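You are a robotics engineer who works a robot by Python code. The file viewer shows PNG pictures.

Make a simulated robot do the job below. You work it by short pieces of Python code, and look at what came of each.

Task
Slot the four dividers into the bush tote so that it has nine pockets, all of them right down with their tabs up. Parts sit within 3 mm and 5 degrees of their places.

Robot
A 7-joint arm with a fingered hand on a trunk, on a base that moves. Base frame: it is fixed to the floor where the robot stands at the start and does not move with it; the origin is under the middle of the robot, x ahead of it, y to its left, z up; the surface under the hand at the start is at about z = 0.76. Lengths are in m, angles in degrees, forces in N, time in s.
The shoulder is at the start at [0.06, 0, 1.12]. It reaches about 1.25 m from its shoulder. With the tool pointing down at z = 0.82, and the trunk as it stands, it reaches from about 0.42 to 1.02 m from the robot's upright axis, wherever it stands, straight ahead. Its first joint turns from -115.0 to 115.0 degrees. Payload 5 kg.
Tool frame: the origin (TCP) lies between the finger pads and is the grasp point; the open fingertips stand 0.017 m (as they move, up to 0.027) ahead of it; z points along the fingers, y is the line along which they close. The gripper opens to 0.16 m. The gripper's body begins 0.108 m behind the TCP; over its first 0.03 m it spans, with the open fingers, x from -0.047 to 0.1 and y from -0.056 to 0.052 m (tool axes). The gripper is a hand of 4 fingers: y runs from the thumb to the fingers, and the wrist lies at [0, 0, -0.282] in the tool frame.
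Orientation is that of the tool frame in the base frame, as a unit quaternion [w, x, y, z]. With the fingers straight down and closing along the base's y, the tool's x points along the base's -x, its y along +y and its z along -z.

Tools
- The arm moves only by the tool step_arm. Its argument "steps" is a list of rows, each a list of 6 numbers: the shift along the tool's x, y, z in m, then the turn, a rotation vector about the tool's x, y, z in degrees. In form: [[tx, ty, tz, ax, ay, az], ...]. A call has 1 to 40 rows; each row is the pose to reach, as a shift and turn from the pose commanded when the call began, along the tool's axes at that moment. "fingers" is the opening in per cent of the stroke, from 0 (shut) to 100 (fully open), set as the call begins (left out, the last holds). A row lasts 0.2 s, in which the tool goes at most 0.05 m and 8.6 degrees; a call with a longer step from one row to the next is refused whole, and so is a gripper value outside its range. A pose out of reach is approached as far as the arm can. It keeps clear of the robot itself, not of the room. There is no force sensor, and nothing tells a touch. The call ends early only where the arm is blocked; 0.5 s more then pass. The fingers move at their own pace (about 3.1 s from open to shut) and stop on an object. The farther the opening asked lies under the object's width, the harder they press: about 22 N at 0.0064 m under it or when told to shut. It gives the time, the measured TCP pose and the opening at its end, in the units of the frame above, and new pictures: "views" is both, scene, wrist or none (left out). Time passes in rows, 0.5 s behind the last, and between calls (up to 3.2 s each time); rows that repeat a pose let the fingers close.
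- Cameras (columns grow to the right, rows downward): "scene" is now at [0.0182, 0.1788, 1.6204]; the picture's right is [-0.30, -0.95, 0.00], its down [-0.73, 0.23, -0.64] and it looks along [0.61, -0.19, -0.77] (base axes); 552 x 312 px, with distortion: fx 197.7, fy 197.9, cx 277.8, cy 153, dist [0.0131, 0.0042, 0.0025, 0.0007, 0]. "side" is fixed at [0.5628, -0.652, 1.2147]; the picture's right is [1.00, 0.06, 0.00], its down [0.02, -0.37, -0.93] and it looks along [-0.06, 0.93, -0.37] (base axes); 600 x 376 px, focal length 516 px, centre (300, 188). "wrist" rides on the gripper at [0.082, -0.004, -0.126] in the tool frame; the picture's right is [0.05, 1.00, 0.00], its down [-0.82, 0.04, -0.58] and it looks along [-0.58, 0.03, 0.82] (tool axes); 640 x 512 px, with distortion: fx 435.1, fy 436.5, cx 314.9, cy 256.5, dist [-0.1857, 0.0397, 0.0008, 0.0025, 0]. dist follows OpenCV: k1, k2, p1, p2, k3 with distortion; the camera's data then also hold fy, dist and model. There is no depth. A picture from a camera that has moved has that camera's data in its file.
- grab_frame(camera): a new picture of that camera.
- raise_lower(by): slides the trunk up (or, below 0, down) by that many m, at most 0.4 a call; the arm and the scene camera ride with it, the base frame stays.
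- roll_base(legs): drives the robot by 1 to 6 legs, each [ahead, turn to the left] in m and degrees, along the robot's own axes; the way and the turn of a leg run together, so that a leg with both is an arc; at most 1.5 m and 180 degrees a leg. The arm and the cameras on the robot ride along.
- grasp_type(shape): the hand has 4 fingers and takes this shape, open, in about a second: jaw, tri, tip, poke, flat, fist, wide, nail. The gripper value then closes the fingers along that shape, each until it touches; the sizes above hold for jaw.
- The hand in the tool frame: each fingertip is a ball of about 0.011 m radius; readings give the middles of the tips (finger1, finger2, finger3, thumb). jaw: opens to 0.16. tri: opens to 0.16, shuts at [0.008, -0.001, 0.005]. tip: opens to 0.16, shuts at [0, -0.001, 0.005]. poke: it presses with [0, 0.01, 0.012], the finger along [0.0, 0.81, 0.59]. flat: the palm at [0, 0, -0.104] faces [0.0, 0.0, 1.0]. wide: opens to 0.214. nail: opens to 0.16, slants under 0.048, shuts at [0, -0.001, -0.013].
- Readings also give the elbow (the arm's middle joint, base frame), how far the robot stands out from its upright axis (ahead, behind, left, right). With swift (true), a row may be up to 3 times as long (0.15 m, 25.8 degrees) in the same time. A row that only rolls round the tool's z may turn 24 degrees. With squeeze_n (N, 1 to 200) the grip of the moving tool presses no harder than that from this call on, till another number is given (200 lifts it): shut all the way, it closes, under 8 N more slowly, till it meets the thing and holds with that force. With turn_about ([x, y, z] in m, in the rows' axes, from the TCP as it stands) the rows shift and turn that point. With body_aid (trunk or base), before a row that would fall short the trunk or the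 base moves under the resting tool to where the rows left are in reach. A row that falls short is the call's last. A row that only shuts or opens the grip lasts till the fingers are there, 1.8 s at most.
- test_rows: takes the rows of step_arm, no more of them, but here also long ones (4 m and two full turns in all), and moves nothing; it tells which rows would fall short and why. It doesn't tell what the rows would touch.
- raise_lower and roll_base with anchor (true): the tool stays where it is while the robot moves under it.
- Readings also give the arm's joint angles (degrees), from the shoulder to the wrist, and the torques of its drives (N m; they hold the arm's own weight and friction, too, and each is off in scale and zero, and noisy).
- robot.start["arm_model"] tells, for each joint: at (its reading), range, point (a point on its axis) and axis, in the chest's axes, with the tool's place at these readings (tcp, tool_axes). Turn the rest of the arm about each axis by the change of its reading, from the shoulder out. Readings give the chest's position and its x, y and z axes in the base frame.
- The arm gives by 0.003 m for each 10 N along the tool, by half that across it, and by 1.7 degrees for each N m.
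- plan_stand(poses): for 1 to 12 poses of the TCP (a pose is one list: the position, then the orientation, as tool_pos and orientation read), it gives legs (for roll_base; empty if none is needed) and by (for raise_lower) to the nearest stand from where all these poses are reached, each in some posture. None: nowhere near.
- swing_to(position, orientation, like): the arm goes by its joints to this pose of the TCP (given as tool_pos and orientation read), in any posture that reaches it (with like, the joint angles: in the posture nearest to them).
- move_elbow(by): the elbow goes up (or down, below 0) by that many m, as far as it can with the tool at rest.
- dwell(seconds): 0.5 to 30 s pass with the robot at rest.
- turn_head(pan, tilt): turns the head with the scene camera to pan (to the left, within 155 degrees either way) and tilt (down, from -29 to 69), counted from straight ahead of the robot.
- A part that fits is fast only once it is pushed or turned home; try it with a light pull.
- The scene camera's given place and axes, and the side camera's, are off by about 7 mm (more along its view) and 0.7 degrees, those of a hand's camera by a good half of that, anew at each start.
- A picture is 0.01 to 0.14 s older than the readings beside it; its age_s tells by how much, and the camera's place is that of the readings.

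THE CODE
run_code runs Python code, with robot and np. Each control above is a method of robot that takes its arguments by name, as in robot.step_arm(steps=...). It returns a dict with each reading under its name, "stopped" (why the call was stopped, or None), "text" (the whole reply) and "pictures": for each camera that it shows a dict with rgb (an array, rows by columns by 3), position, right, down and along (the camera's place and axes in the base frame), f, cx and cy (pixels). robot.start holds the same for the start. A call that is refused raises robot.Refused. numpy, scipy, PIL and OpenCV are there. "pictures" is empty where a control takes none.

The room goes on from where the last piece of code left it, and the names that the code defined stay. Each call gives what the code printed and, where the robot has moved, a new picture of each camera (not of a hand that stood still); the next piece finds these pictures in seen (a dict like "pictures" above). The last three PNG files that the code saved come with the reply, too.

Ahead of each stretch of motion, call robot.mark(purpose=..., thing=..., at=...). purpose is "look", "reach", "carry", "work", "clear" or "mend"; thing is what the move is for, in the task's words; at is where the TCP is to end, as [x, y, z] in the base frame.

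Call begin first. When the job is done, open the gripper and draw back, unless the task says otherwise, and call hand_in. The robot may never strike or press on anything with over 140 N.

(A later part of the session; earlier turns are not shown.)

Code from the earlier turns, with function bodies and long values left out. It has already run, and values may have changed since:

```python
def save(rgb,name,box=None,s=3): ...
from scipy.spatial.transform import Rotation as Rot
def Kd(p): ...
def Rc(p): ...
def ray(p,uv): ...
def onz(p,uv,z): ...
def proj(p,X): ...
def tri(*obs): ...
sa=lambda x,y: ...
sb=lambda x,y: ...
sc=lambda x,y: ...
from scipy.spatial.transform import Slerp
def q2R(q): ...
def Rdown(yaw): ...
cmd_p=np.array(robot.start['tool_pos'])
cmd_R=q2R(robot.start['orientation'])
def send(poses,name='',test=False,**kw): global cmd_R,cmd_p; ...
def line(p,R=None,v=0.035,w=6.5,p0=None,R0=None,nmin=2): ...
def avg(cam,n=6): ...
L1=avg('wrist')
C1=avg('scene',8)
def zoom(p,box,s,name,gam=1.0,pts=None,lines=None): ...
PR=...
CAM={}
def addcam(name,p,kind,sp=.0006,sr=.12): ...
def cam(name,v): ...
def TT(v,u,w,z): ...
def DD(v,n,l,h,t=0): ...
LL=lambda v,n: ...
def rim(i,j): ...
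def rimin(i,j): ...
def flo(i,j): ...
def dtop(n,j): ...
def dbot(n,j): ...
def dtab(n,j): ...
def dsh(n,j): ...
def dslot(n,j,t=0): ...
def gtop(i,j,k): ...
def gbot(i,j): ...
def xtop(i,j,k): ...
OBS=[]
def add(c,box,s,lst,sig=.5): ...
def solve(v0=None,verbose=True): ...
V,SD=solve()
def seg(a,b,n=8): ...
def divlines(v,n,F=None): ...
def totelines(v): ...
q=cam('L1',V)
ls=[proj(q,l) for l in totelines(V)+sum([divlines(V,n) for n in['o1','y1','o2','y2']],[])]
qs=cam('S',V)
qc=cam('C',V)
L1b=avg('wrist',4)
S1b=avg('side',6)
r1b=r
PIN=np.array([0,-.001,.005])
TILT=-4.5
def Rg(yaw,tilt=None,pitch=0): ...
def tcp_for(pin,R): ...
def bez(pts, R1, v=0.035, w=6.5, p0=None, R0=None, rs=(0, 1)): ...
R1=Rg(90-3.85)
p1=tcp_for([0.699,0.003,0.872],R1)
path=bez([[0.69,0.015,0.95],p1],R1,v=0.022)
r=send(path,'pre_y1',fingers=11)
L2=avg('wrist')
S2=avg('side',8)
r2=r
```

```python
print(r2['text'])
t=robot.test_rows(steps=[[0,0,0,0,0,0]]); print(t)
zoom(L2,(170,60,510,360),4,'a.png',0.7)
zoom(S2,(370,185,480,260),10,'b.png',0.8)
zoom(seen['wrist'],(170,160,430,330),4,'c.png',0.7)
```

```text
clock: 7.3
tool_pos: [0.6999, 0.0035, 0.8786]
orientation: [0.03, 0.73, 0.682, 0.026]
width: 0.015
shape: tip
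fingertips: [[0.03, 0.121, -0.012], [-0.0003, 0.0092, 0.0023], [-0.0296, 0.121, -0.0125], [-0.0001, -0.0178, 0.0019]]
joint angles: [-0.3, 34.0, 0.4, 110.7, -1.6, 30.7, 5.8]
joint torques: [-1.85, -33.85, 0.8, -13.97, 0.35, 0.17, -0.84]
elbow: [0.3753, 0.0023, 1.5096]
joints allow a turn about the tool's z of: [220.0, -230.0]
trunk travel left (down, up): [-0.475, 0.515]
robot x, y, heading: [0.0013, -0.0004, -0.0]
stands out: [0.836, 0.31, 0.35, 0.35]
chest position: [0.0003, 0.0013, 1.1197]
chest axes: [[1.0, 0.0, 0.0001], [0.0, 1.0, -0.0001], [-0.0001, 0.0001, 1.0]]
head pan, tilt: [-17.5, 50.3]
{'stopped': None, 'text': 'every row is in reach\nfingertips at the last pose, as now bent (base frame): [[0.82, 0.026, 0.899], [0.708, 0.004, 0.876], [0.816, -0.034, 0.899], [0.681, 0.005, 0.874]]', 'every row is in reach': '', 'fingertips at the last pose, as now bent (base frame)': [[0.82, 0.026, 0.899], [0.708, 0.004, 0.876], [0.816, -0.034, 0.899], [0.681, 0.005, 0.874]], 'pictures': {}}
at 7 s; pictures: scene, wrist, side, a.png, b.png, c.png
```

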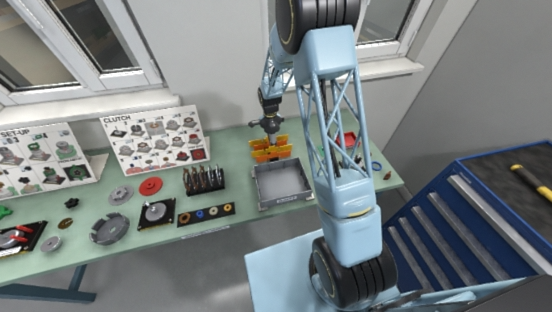

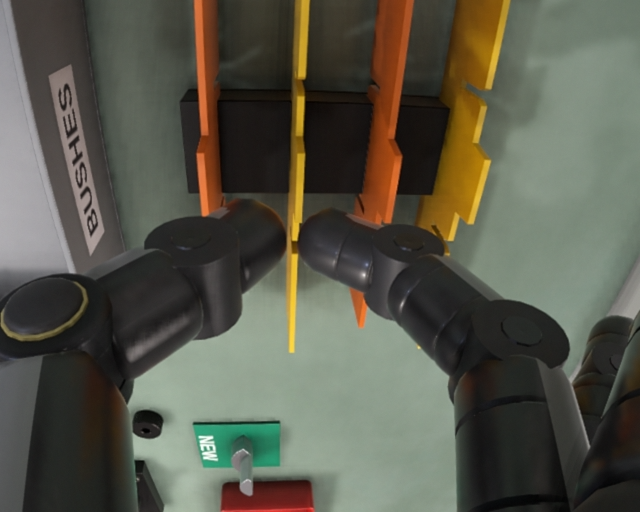

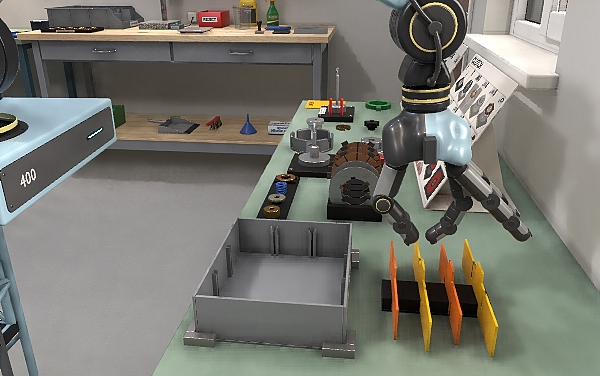

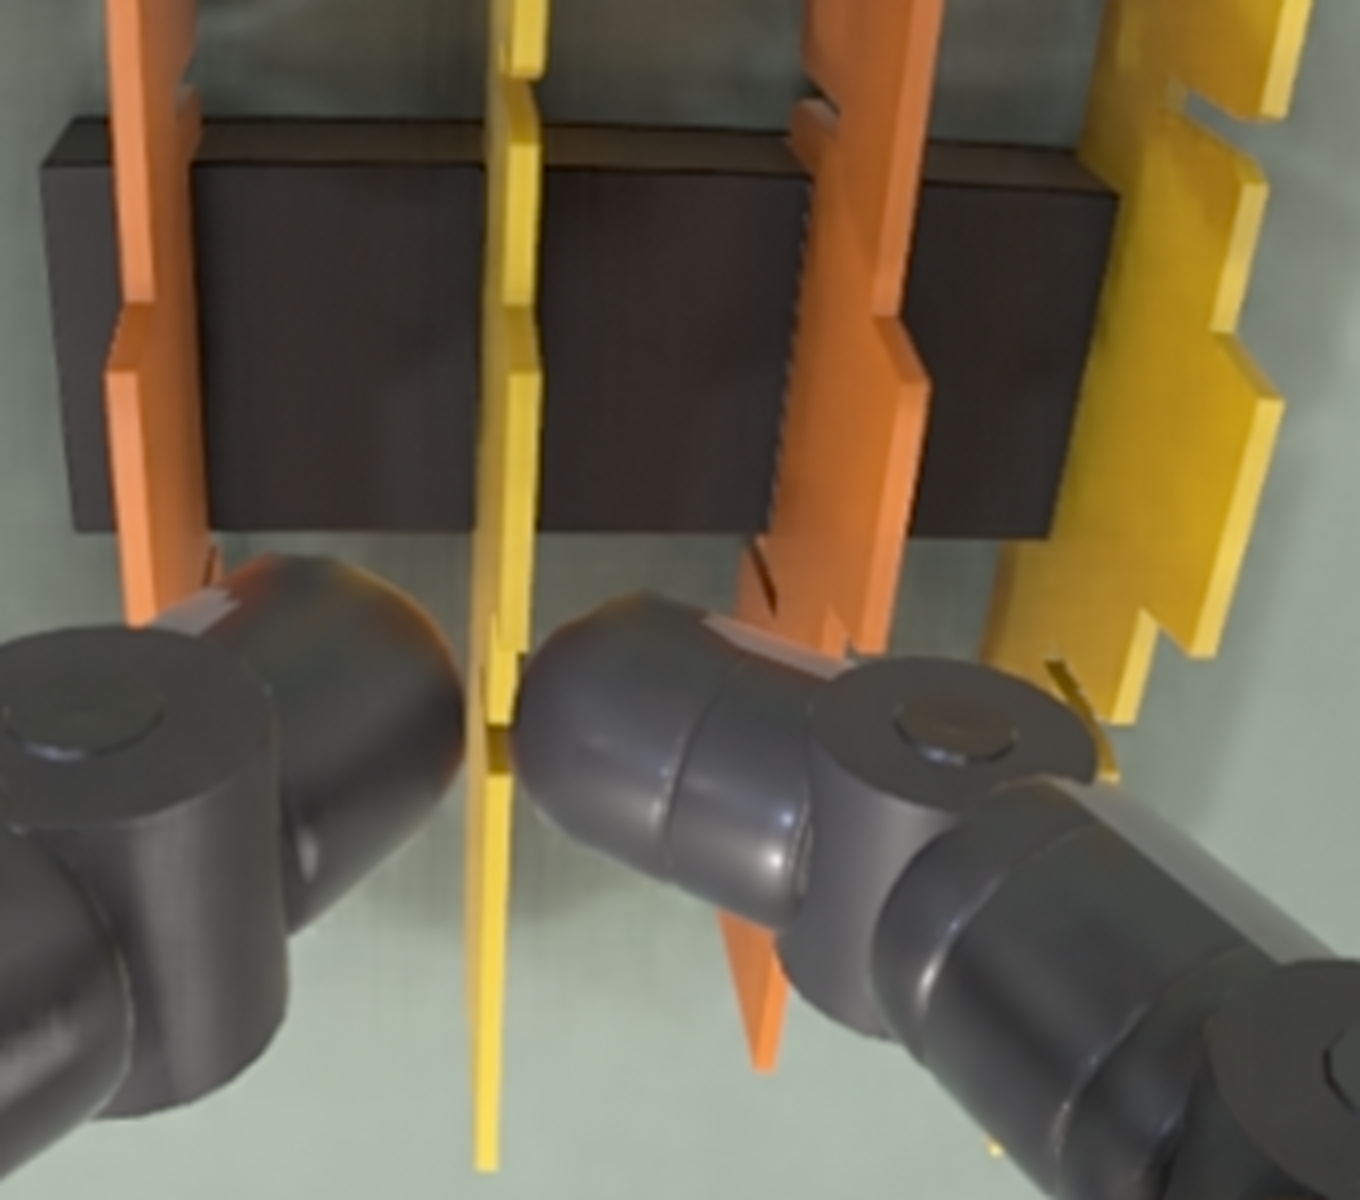

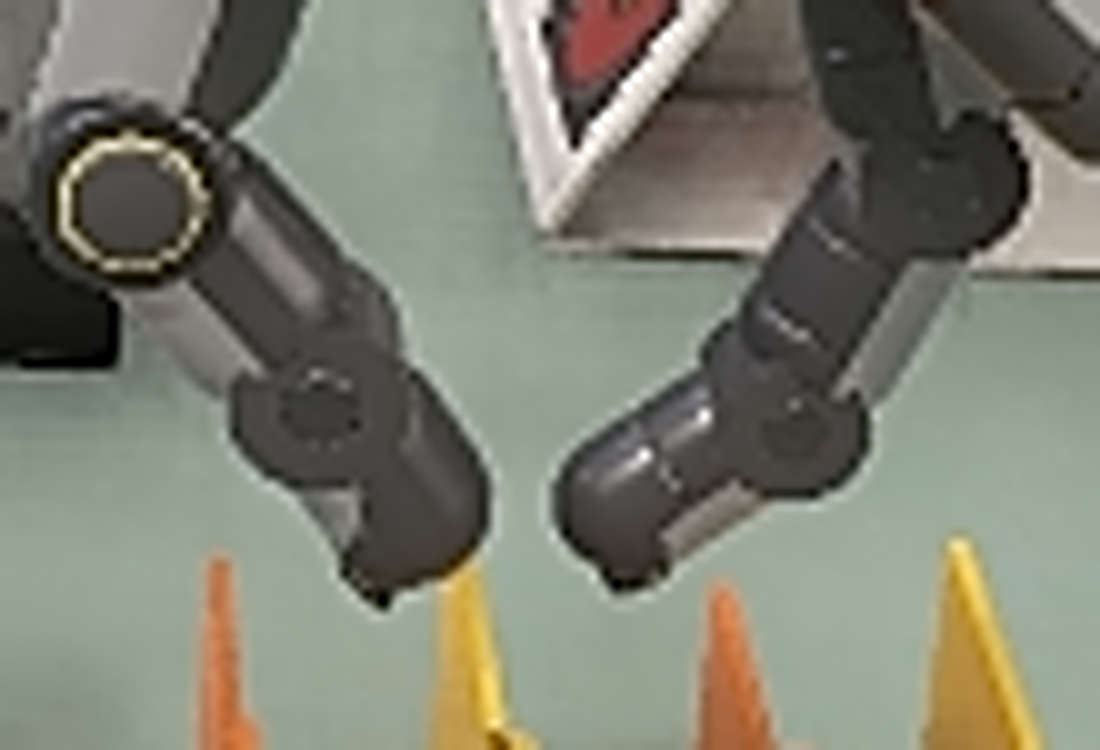

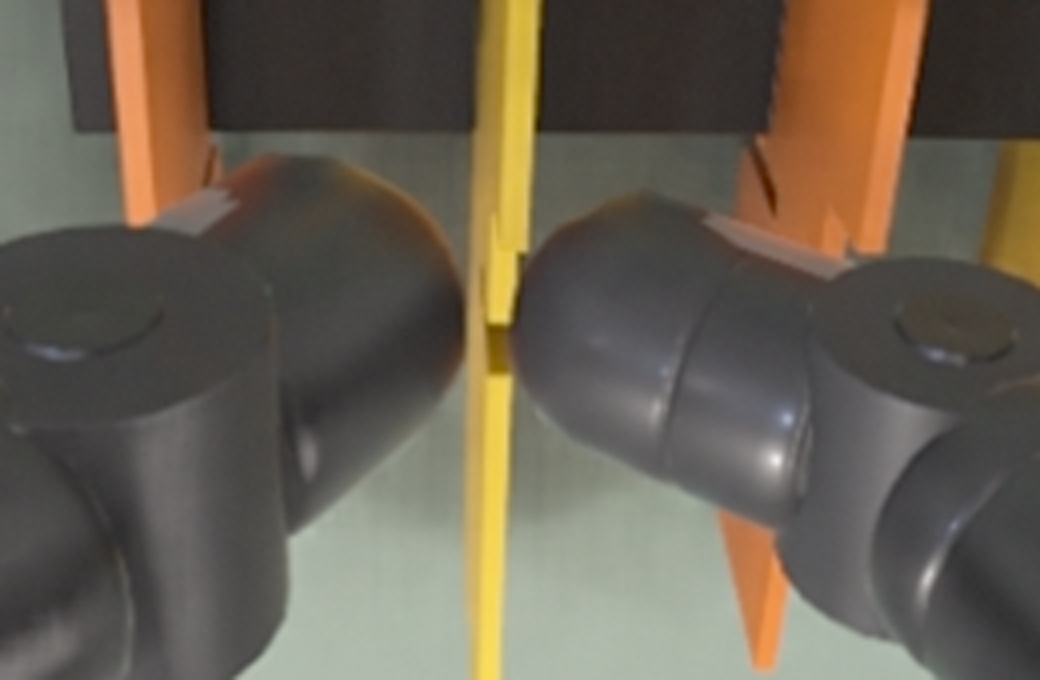

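```python
addcam('L2',L2,'w')
PR['tw0']=(.018,.005);PR['sw']=(.004,.002)
def dsh(n,j): return lambda v:DD(v,n,j*v['tw0'],v['H'])
def dmouth(n,j,k): return lambda v:DD(v,n,j*v['sy']+k*v['sw'],v['H'])
# drop the loose shoulder and guide-top picks of the far picture
idx=[i for i,o in enumerate(OBS) if o[0]=='L1']
for k in(2,8,16,23,39,40,41,42,45,46,47,48,49,50,51,52):
    o=OBS[idx[k]];OBS[idx[k]]=(o[0],o[1],o[2],2.)
add('L2',(170,60),4,[(dsh('o1',1),139,302),(dtab('o1',1),122,372),(dsh('y1',1),517,306),(dtab('y1',1),525,373),(dtab('y1',-1),513,651),(dtop('y1',-1),486,1171),
 (dsh('o2',1),887,316),(dtab('o2',1),914,383),(dtab('o2',-1),870,653),(dtop('o2',-1),764,1071),(dsh('y2',1),1222,332),(dtab('y2',1),1269,400),(dtab('y2',-1),1202,657),(dtop('y2',-1),995,1156),
 (dmouth('y1',1,1),527,78),(dmouth('y1',1,-1),524,145),(dmouth('y1',-1,1),498,725),(dmouth('y1',-1,-1),498,771),(dmouth('y2',1,1),1272,118),(dmouth('y2',1,-1),1255,184),(dmouth('y2',-1,1),1122,724),(dslot('y2',-1,-1),1052,655),(dslot('o2',-1,-1),775,610)],.4)
V,SD=solve(V)
q=cam('L2',V)
ls=[proj(q,l) for l in totelines(V)+sum([divlines(V,n) for n in['o1','y1','o2','y2']],[])]
Rt=q2R(r2['orientation']);tp=np.array(r2['tool_pos'])
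tips=tp+Rt.apply(r2['fingertips']); print(tips)
def ball(q,c,r):
    d=c-q['position'];d/=np.linalg.norm(d);a=np.cross(d,[1,0,0]);a/=np.linalg.norm(a);b=np.cross(d,a)
    return proj(q,np.array([c+r*(a*np.cos(t)+b*np.sin(t)) for t in np.linspace(0,2*np.pi,40)]))
zoom(L2,(170,60,510,360),4,'a.png',0.7,lines=ls+[ball(q,tips[1],.011),ball(q,tips[3],.011)])
qs=cam('S',V)
zoom(S2,(370,185,550,300),7,'b.png',0.8,lines=[ball(qs,t,.011) for t in tips]+[proj(qs,l) for l in sum([divlines(V,n) for n in['o1','y1','o2','y2']],[])])
print({k:round(V[k],4) for k in V if '_' in k})
```

```text
cost 66.58662826737213 n 330
tx 0.4953±0.0009; ty 0.0156±0.0010; tyaw -4.1031±0.1870; a 0.0990±0.0004; b 0.1192±0.0005; wt 0.0034±0.0002; zr 0.8369±0.0028; zf 0.7716±0.0030; zt 0.7600±0.0200; gu 0.0323±0.0003; gv 0.0390±0.0008; zg 0.8260±0.0029; gd 0.0049±0.0005; gw 0.0051±0.0003; Ly 0.1147±0.0004; Lo 0.0951±0.0004; zb 0.7742±0.0029; H 0.0470±0.0004; tw 0.0161±0.0001; th 0.0147±0.0002; dt 0.0028±0.0004; sy 0.0387±0.0002; so 0.0324±0.0002; hs 0.0232±0.0004; o1x 0.6590±0.0011; o1y 0.0036±0.0011; o1yaw -4.0239±0.2220; o1lean 0.6428±0.3237; y1x 0.6988±0.0012; y1y 0.0007±0.0012; y1yaw -4.0114±0.1984; y1lean 0.6231±0.3124; o2x 0.7386±0.0013; o2y -0.0019±0.0013; o2yaw -4.0479±0.2141; o2lean 0.6565±0.3251; y2x 0.7785±0.0014; y2y -0.0046±0.0014; y2yaw -3.9618±0.2148; y2lean 0.3835±0.3510; wp0 0.0039±0.0011; wr0 -0.3554±0.1146; wp1 0.0016±0.0017; wr1 -0.3725±0.1458; wp2 0.0051±0.0022; wr2 -0.1848±0.1680; sp0 -0.0009±0.0030; sr0 0.5176±0.1243; sp1 -0.0061±0.0029; sr1 -0.1698±0.1913; sp2 -0.0026±0.0029; sr2 -0.5475±0.1413; cp0 -0.0013±0.0049; cr0 -0.0186±0.2865; cp1 -0.0002±0.0050; cr1 0.0557±0.2820; cp2 -0.0049±0.0046; cr2 -0.1868±0.3534; spp0 -0.5000±0.0100; spp1 -0.5000±0.0100; tw0 0.0179±0.0001; sw 0.0035±0.0001
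W rms 0.3 max 0.85 2
L1 rms 0.84 max 2.35 2
S rms 0.25 max 0.67 23
C rms 0.29 max 0.88 6
L2 rms 0.38 max 1.2 13
[[ 0.8213  0.0254  0.9001]
 [ 0.7092  0.0026  0.877 ]
 [ 0.8172 -0.0341  0.9007]
 [ 0.6823  0.0046  0.8753]]
{'W_p0': np.float64(-0.0), 'W_r0': np.float64(0.0513), 'W_p1': np.float64(0.0002), 'W_r1': np.float64(-0.04), 'W_p2': np.float64(-0.0), 'W_r2': np.float64(0.0168), 'L1_p0': np.float64(0.0), 'L1_r0': np.float64(0.1007), 'L1_p1': np.float64(-0.0005), 'L1_r1': np.float64(-0.0371), 'L1_p2': np.float64(-0.0003), 'L1_r2': np.float64(-0.0628), 'L2_p0': np.float64(0.0001), 'L2_r0': np.float64(-0.0009), 'L2_p1': np.float64(0.0003), 'L2_r1': np.float64(0.0733), 'L2_p2': np.float64(0.0001), 'L2_r2': np.float64(0.0436)}
at 7 s; pictures: a.png, b.png
```

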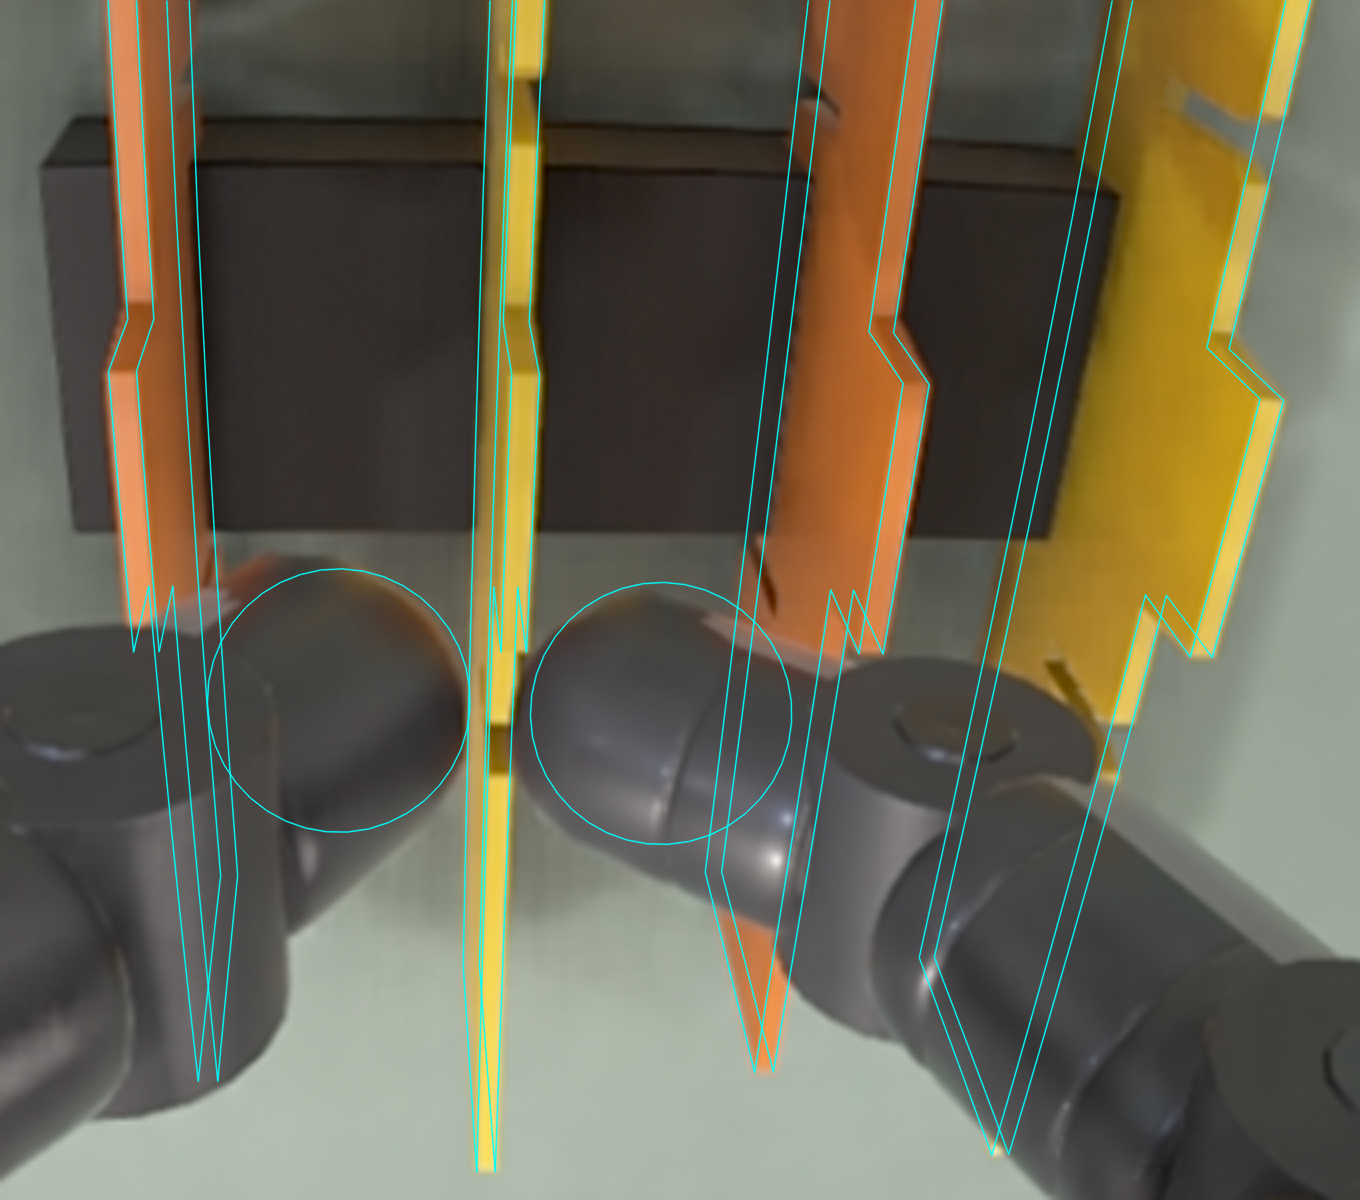

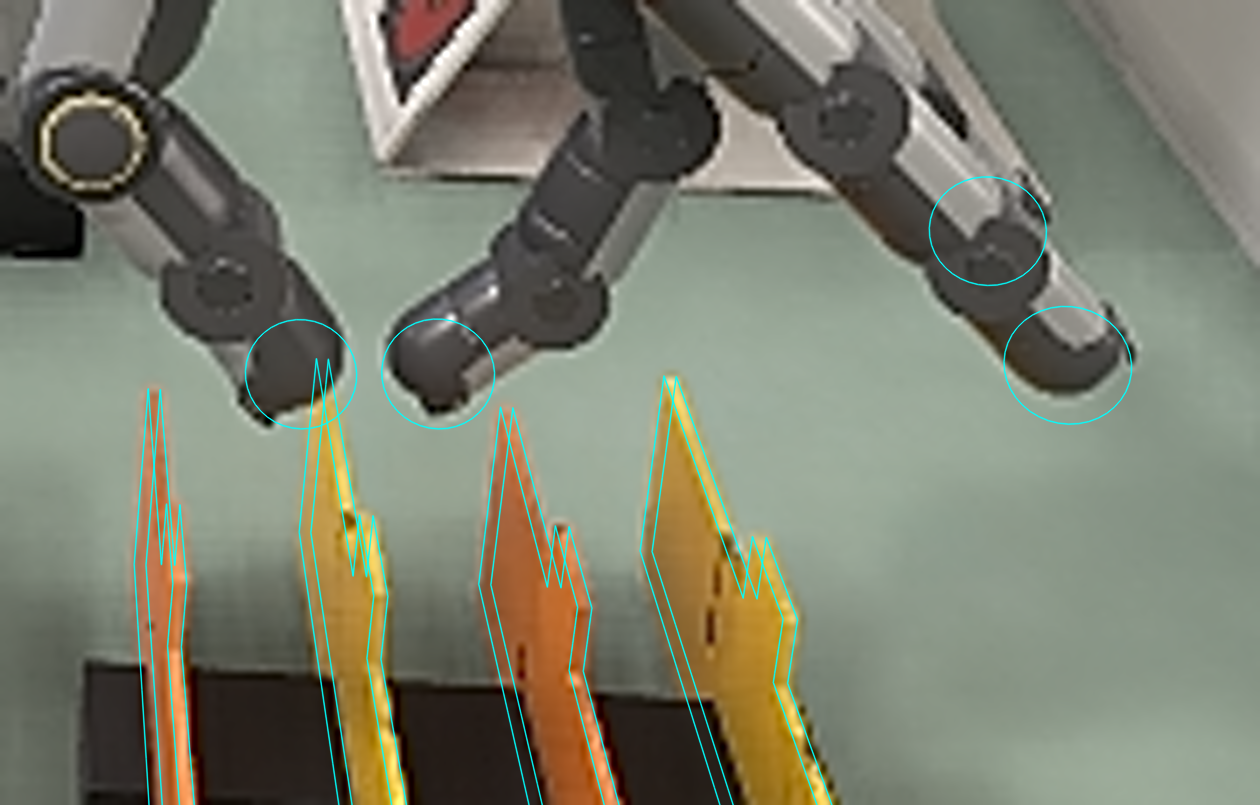

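```python
CAM['S2']=(S2,'s')
def tipf(r,i,nm=None):
    X=np.array(r['tool_pos'])+q2R(r['orientation']).apply(r['fingertips'][i])
    return lambda v:X+(np.array([v[f'{nm}_p{k}'] for k in range(3)]) if nm else 0)
add('S',(370,185),7,[(tipf(r2,1,'L2'),436,358),(tipf(r2,3,'L2'),293,358),(tipf(r2,2,'L2'),1066,347)],.8)
add('L2',(170,60),4,[(tipf(r2,3,'L2'),332,702),(tipf(r2,1,'L2'),644,722)],2.5)
qs=cam('S',V);q=cam('L1',V)
tips1=np.array([tipf(r1b,i)(V) for i in range(4)])
zoom(S1b,(255,85,435,150),7,'a.png',0.8,lines=[ball(qs,t,.011) for t in tips1])
zoom(L1b,(0,150,640,330),2,'b.png',0.6,lines=[ball(q,t,.011) for t in tips1])
V,SD=solve(V)
```

```text
cost 68.81405906278816 n 340
tx 0.4957±0.0007; ty 0.0150±0.0008; tyaw -4.1228±0.1602; a 0.0991±0.0003; b 0.1194±0.0004; wt 0.0035±0.0002; zr 0.8342±0.0009; zf 0.7689±0.0012; zt 0.7600±0.0200; gu 0.0323±0.0003; gv 0.0391±0.0008; zg 0.8233±0.0011; gd 0.0049±0.0005; gw 0.0051±0.0003; Ly 0.1149±0.0004; Lo 0.0952±0.0003; zb 0.7715±0.0010; H 0.0471±0.0004; tw 0.0161±0.0001; th 0.0147±0.0002; dt 0.0028±0.0004; sy 0.0388±0.0001; so 0.0325±0.0002; hs 0.0232±0.0004; o1x 0.6597±0.0007; o1y 0.0029±0.0007; o1yaw -4.0445±0.1966; o1lean 0.6334±0.3225; y1x 0.6995±0.0007; y1y 0.0001±0.0007; y1yaw -4.0389±0.1687; y1lean 0.6498±0.3113; o2x 0.7394±0.0008; o2y -0.0026±0.0008; o2yaw -4.0752±0.1854; o2lean 0.7056±0.3228; y2x 0.7794±0.0008; y2y -0.0053±0.0009; y2yaw -3.9943±0.1850; y2lean 0.4295±0.3493; wp0 0.0047±0.0005; wr0 -0.3633±0.1106; wp1 0.0007±0.0006; wr1 -0.3223±0.1250; wp2 0.0072±0.0008; wr2 -0.1816±0.1445; sp0 -0.0006±0.0026; sr0 0.5141±0.1231; sp1 -0.0036±0.0018; sr1 -0.1843±0.1726; sp2 -0.0032±0.0022; sr2 -0.5640±0.1302; cp0 -0.0012±0.0049; cr0 0.0259±0.2785; cp1 0.0001±0.0050; cr1 0.0361±0.2785; cp2 -0.0046±0.0046; cr2 -0.1992±0.3478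; spp0 -0.5000±0.0100; spp1 -0.5000±0.0100; tw0 0.0180±0.0001; sw 0.0035±0.0001
W rms 0.3 max 0.88 2
L1 rms 0.84 max 2.38 2
S rms 0.27 max 0.68 23
C rms 0.28 max 0.87 6
L2 rms 0.59 max 2.85 24
at 7 s; pictures: a.png, b.png
```

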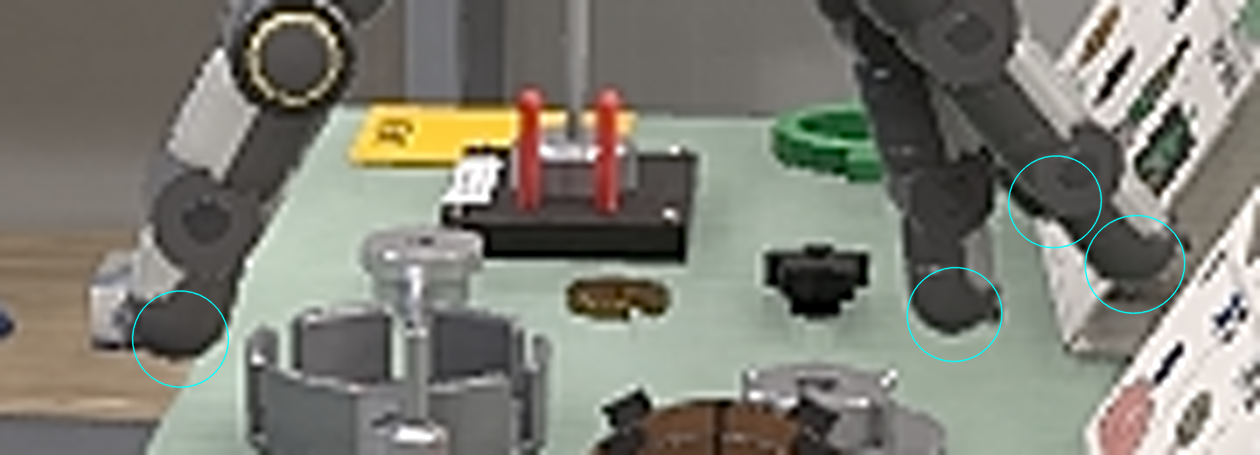

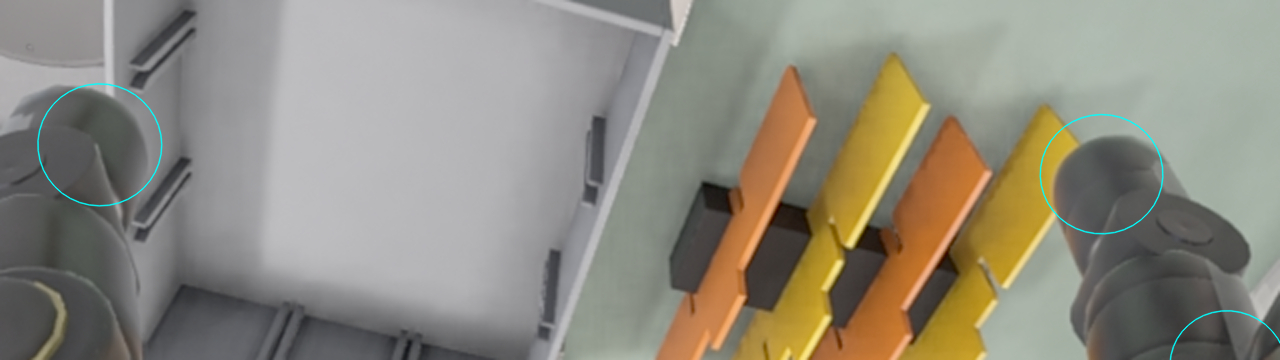

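```python
addcam('L1b',L1b,'w')
add('S',(255,85),7,[(tipf(r1b,3,'L1'),182,316),(tipf(r1b,1,'L1'),953,294),(tipf(r1b,2,'L1'),1130,244)],1.)
V,SD=solve(V,False)
print({k:round(float(V[k]),4) for k in ['zb','zr','zf','y1x','y1y','y1yaw','tx','ty','wp0','wp1','wp2']})
PIN=np.array([0,-.0025,.003])
tab=DD(V,'y1',0,V['H']+V['th']); print(tab)
R1=Rg(90+V['y1yaw'])
r=send(line(tcp_for(tab+[0,0,.017],R1),R1,v=.008),'pre2_y1',fingers=15); print(r['fingertips'])
def tipsw(r): return np.array(r['tool_pos'])+q2R(r['orientation']).apply(r['fingertips'])
print(tipsw(r))
L3=avg('wrist'); S3=avg('side',8); r3=r
zoom(L3,(170,60,510,360),4,'a.png',0.7)
zoom(S3,(370,200,480,290),10,'b.png',0.8)
```

```text
{'zb': 0.7706, 'zr': 0.8334, 'zf': 0.7679, 'y1x': 0.6996, 'y1y': -0.0001, 'y1yaw': -4.0495, 'tx': 0.4956, 'ty': 0.0147, 'wp0': 0.0047, 'wp1': 0.0006, 'wp2': 0.0079}
[ 0.7002 -0.0002  0.8325]
pre2_y1 rows 4 stopped None t 8.5 cmd [ 0.7025 -0.0003  0.8527] pos [0.7011, 0.0023, 0.8538] d(mm) [-1.4  2.6  1.1] rot err [-0.18 -0.04  0.31] w 0.0238
[[0.0301, 0.1246, -0.0157], [0.0009, 0.0217, 0.0056], [-0.0303, 0.1248, -0.0153], [0.0003, -0.0254, 0.0044]]
[[ 0.8258  0.0244  0.8792]
 [ 0.7232  0.0017  0.8499]
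 [ 0.8221 -0.0359  0.879 ]
 [ 0.6762  0.0042  0.8474]]
at 8 s; pictures: scene, wrist, side, a.png, b.png
```

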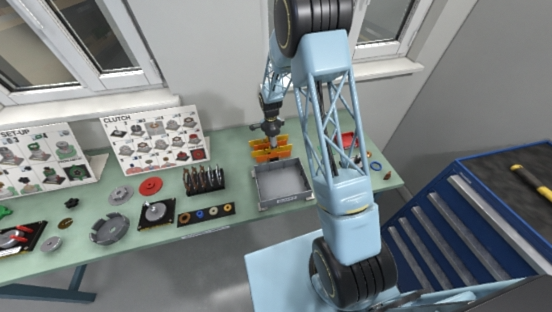

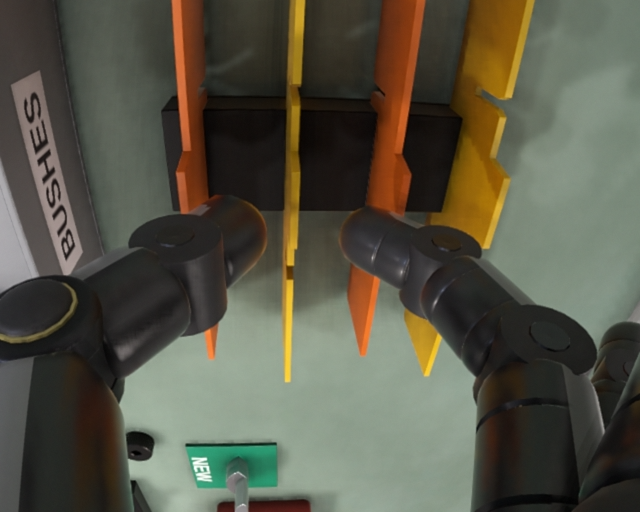

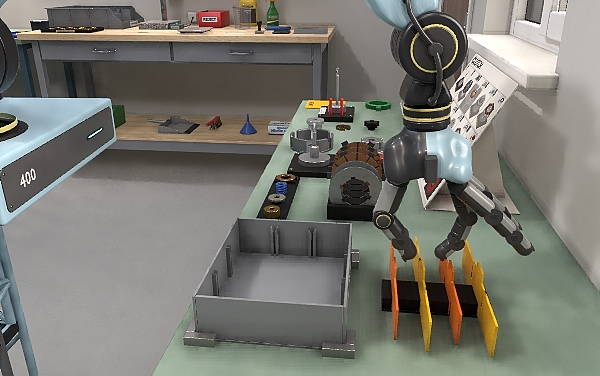

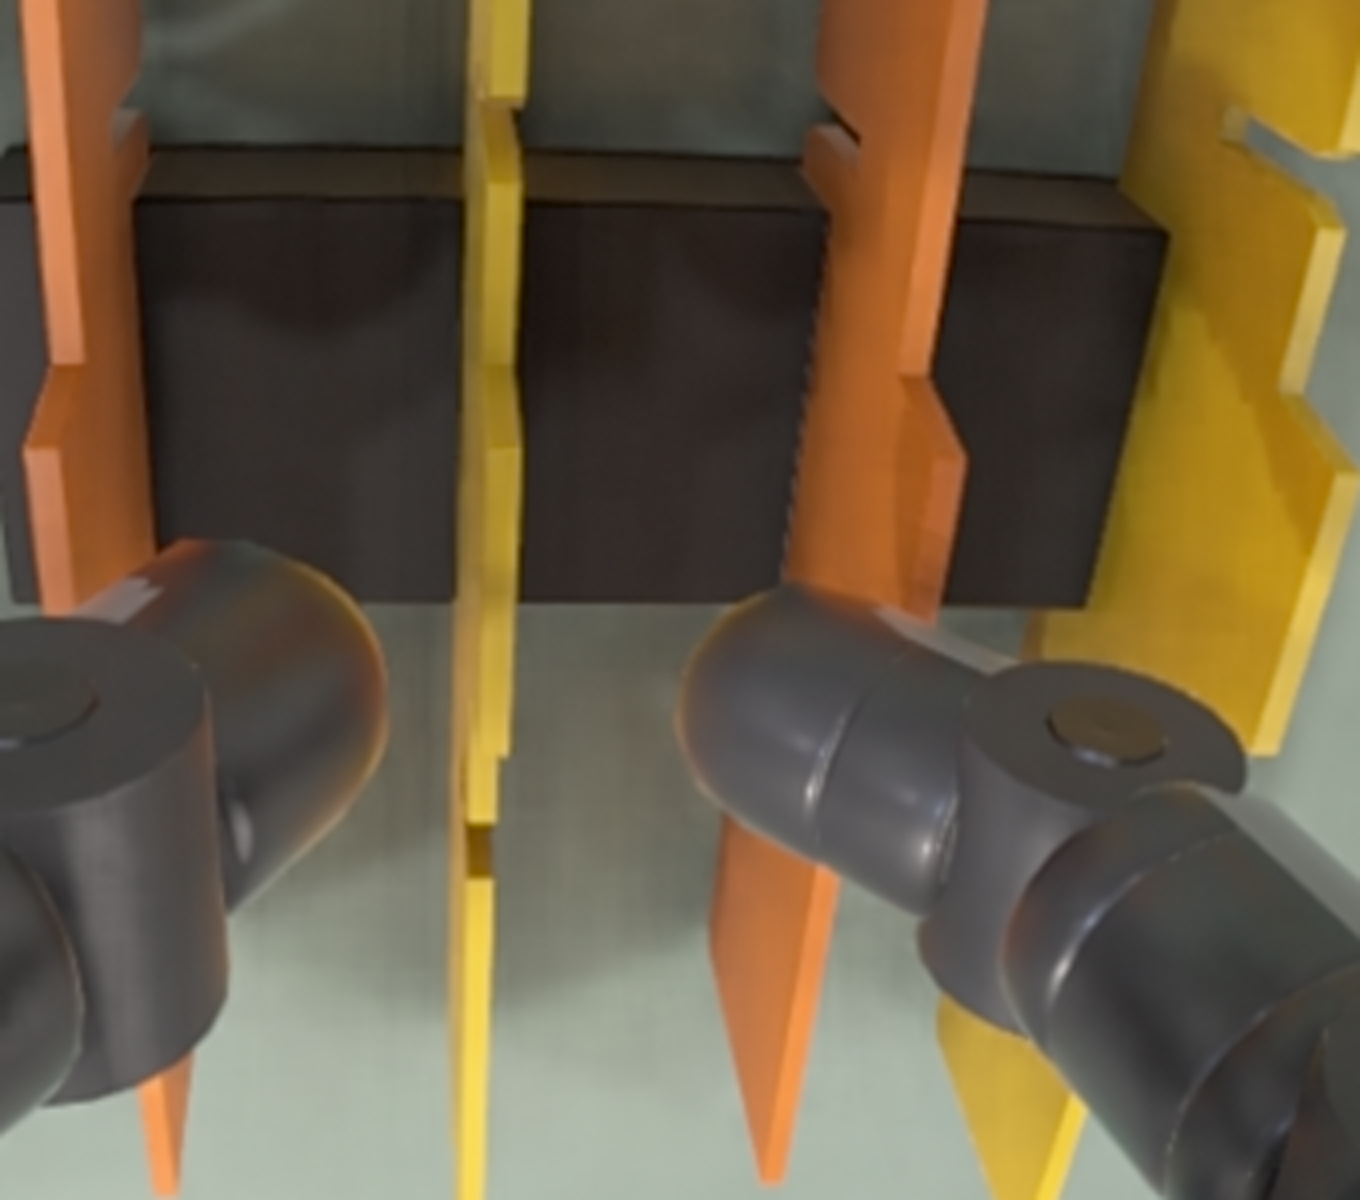

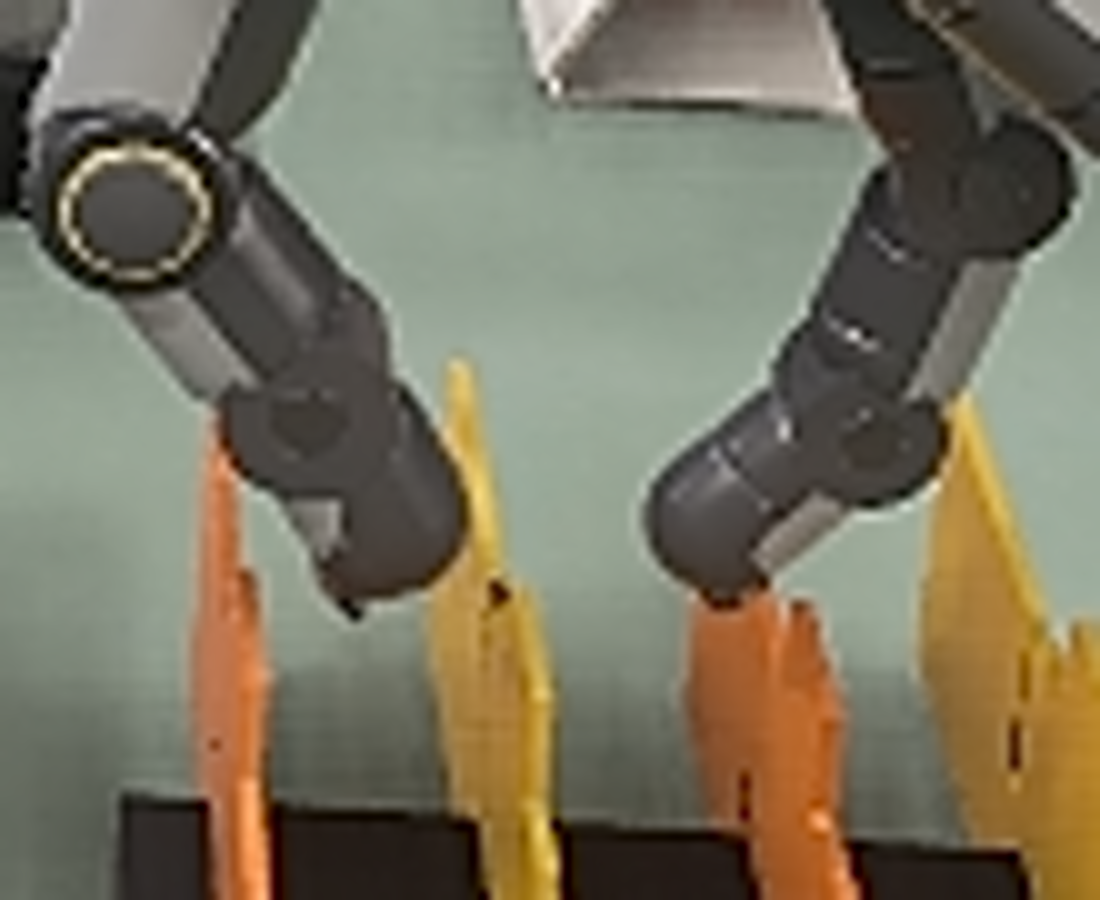

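```python
addcam('L3',L3,'w')
add('L3',(170,60),4,[(dsh('o1',1),67,364),(dtab('o1',1),42,447),(dsh('y1',1),500,366),(dtab('y1',1),505,447),(dtab('y1',-1),494,757),
 (dsh('o2',1),916,375),(dtab('o2',1),950,457),(dtop('o2',-1),770,1184),(dsh('y2',1),1292,394),(dtab('y2',-1),1264,754),(dtop('o1',-1),167,1193),
 (dmouth('y1',1,1),506,104),(dmouth('y1',1,-1),505,181),(dmouth('y1',-1,1),483,824),(dmouth('y1',-1,-1),481,878),(dmouth('y2',1,-1),1329,228)],.4)
add('S',(370,200),10,[(tipf(r3,1,'L3'),714,524),(tipf(r3,3,'L3'),385,520)],.8)
V,SD=solve(V,False)
print({k:round(float(V[k]),4) for k in V if k.startswith('L3') or k in['zb','zr','zf','y1x','y1y','y1yaw','tx','ty','wp0','wp1','wp2']})
PIN=np.array([0,-.0015,.005])
tab=DD(V,'y1',0,V['H']+V['th']); print(tab)
bias=np.array([-.0008,.002,.001])
r=send(line(tcp_for(tab+[0,0,.003],R1)-bias,R1,v=.007),'pre3_y1',fingers=8); print(r['fingertips']);print(tipsw(r))
L4=avg('wrist',3); S4=avg('side',6); r4=r
zoom(L4,(170,60,510,360),3,'a.png',0.7)
zoom(S4,(370,200,480,290),10,'b.png',0.8)
```

```text
{'tx': 0.4958, 'ty': 0.0146, 'zr': 0.8328, 'zf': 0.7672, 'zb': 0.77, 'y1x': 0.6999, 'y1y': -0.0, 'y1yaw': -3.984, 'wp0': 0.0041, 'wp1': 0.0007, 'wp2': 0.0084, 'L3_p0': -0.0005, 'L3_r0': -0.0118, 'L3_p1': -0.0006, 'L3_r1': 0.0479, 'L3_p2': 0.0, 'L3_r2': -0.0347}
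[ 0.7004 -0.0001  0.832 ]
pre3_y1 rows 3 stopped None t 9.4 cmd [ 0.7023 -0.0021  0.8391] pos [0.7018, -0.0018, 0.8388] d(mm) [-0.5  0.3 -0.3] rot err [-0.18 -0.04  0.31] w 0.0134
[[0.0307, 0.1236, -0.015], [0.0006, 0.0168, 0.0058], [-0.0289, 0.1242, -0.0142], [0.0, -0.0203, 0.0035]]
[[ 0.8256  0.021   0.8635]
 [ 0.719  -0.0023  0.8343]
 [ 0.8223 -0.0386  0.8629]
 [ 0.6819 -0.0005  0.8337]]
at 9 s; pictures: scene, wrist, side, a.png, b.png
```

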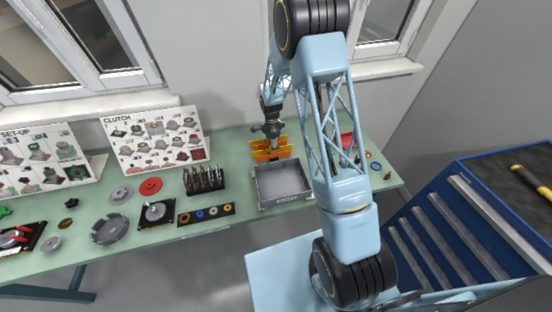

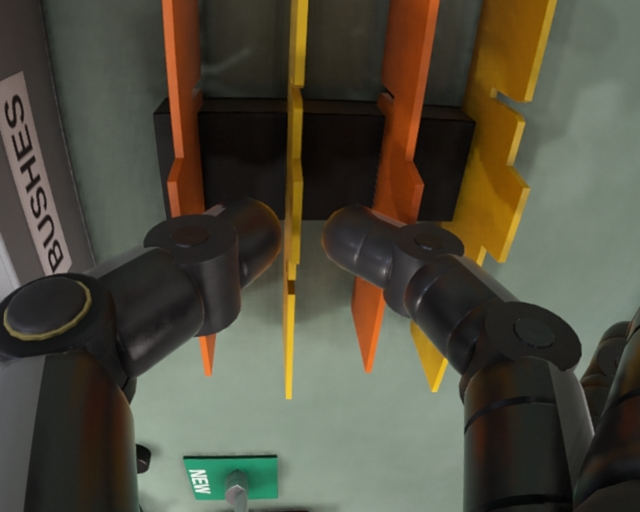

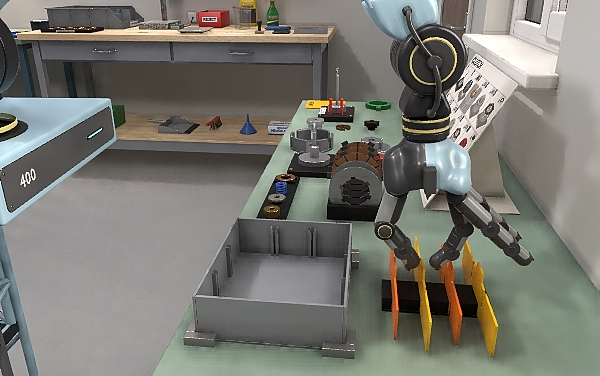

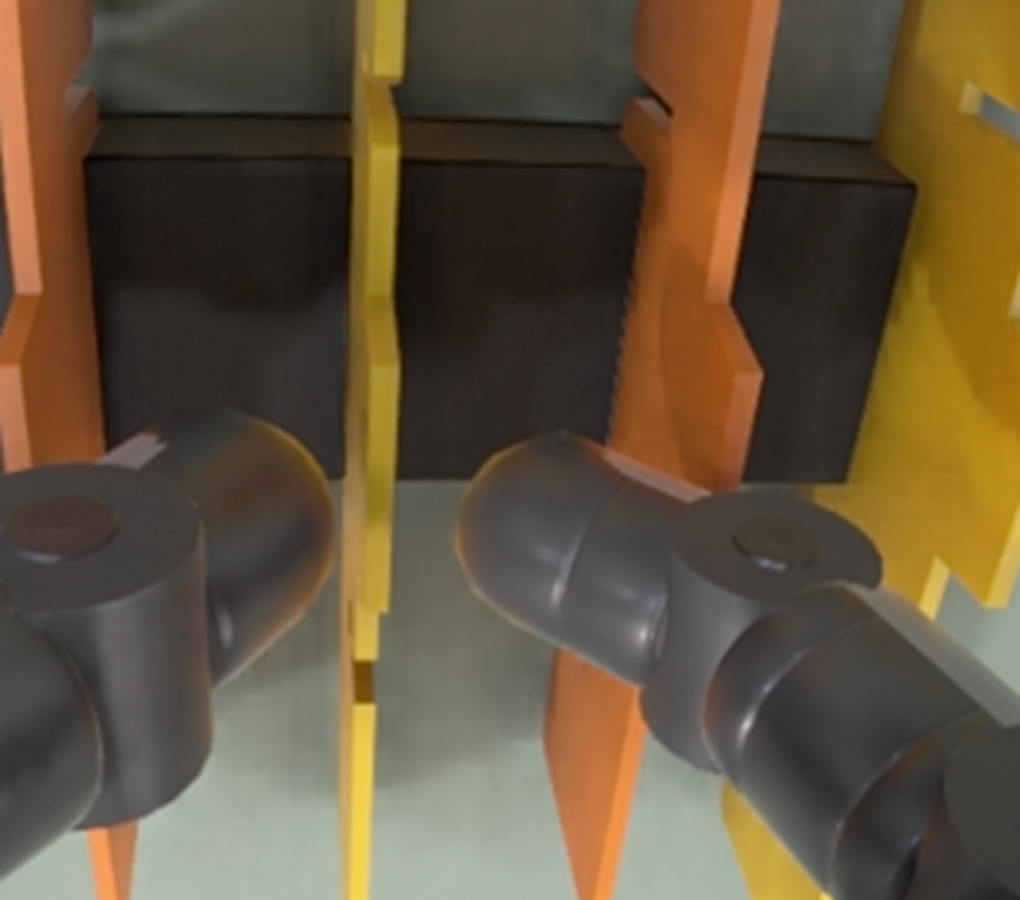

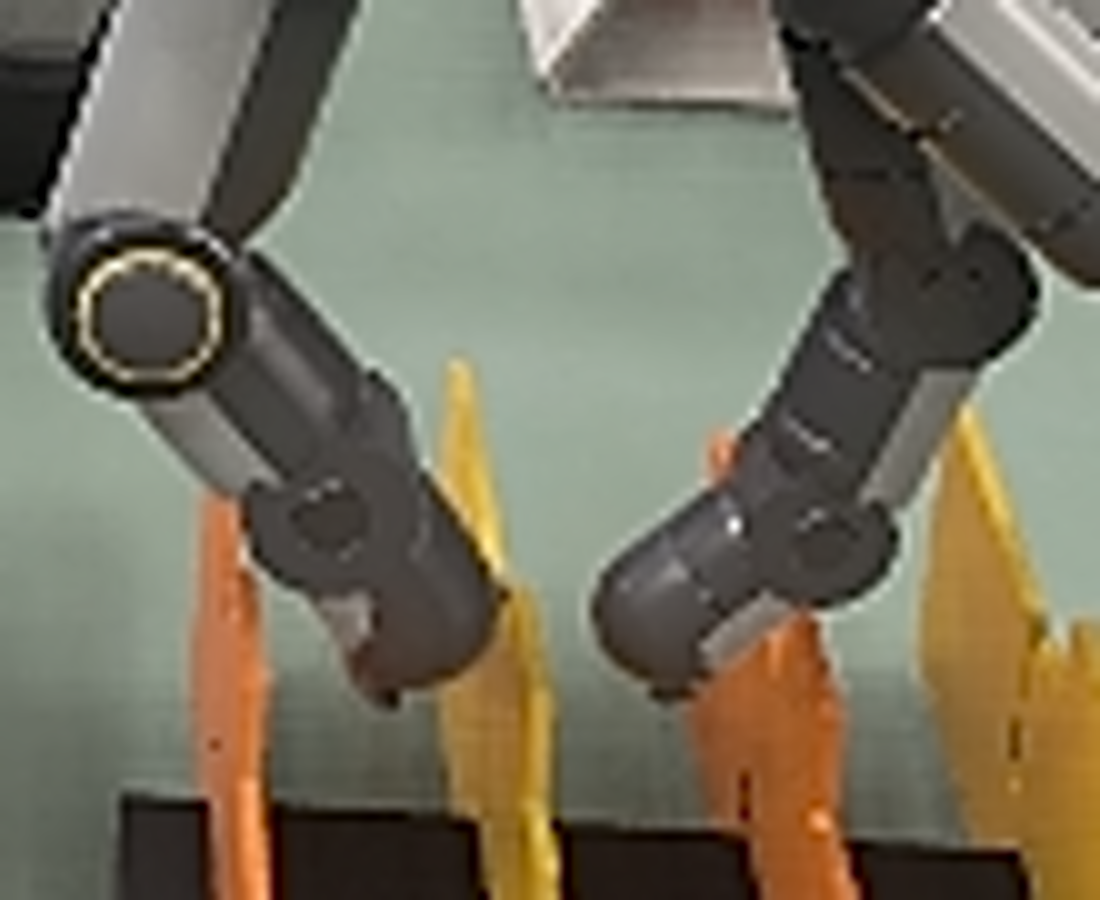

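```python
r=send(line(cmd_p+[-.0012,.001,-.0083],v=.006),'at_y1',fingers=5); print(r['fingertips']);print(tipsw(r))
r5a=r
r=send([(cmd_p,cmd_R)],'grip_y1',fingers=0); print(r['fingertips']);print(tipsw(r))
L5=avg('wrist',4); S5=avg('side',6); r5=r
zoom(L5,(170,60,510,420),3,'a.png',0.7)
zoom(S5,(370,200,510,370),7,'b.png',0.8)
```

```text
at_y1 rows 2 stopped None t 10.3 cmd [ 0.7011 -0.0011  0.8308] pos [0.7001, 0.0002, 0.8312] d(mm) [-1.   1.3  0.4] rot err [-0.26 -0.11  0.31] w 0.008
[[0.0297, 0.119, -0.01], [-0.0002, 0.0101, 0.005], [-0.0293, 0.1195, -0.01], [-0.0001, -0.0156, 0.0029]]
[[ 0.8196  0.0222  0.8506]
 [ 0.7105 -0.0007  0.827 ]
 [ 0.8162 -0.0367  0.8509]
 [ 0.6848  0.0011  0.8271]]
grip_y1 rows 1 stopped None t 11.3 cmd [ 0.7011 -0.0011  0.8308] pos [0.7001, 0.0007, 0.8311] d(mm) [-1.   1.8  0.3] rot err [-0.18 -0.04  0.31] w 0.0
[[0.0297, 0.119, -0.01], [-0.0006, 0.0081, 0.0059], [-0.0297, 0.12, -0.0103], [-0.0003, -0.0116, 0.0046]]
[[ 0.8196  0.0227  0.8504]
 [ 0.7086 -0.0005  0.8259]
 [ 0.8167 -0.0366  0.851 ]
 [ 0.6889  0.0011  0.8256]]
at 11 s; pictures: scene, wrist, side, a.png, b.png
```

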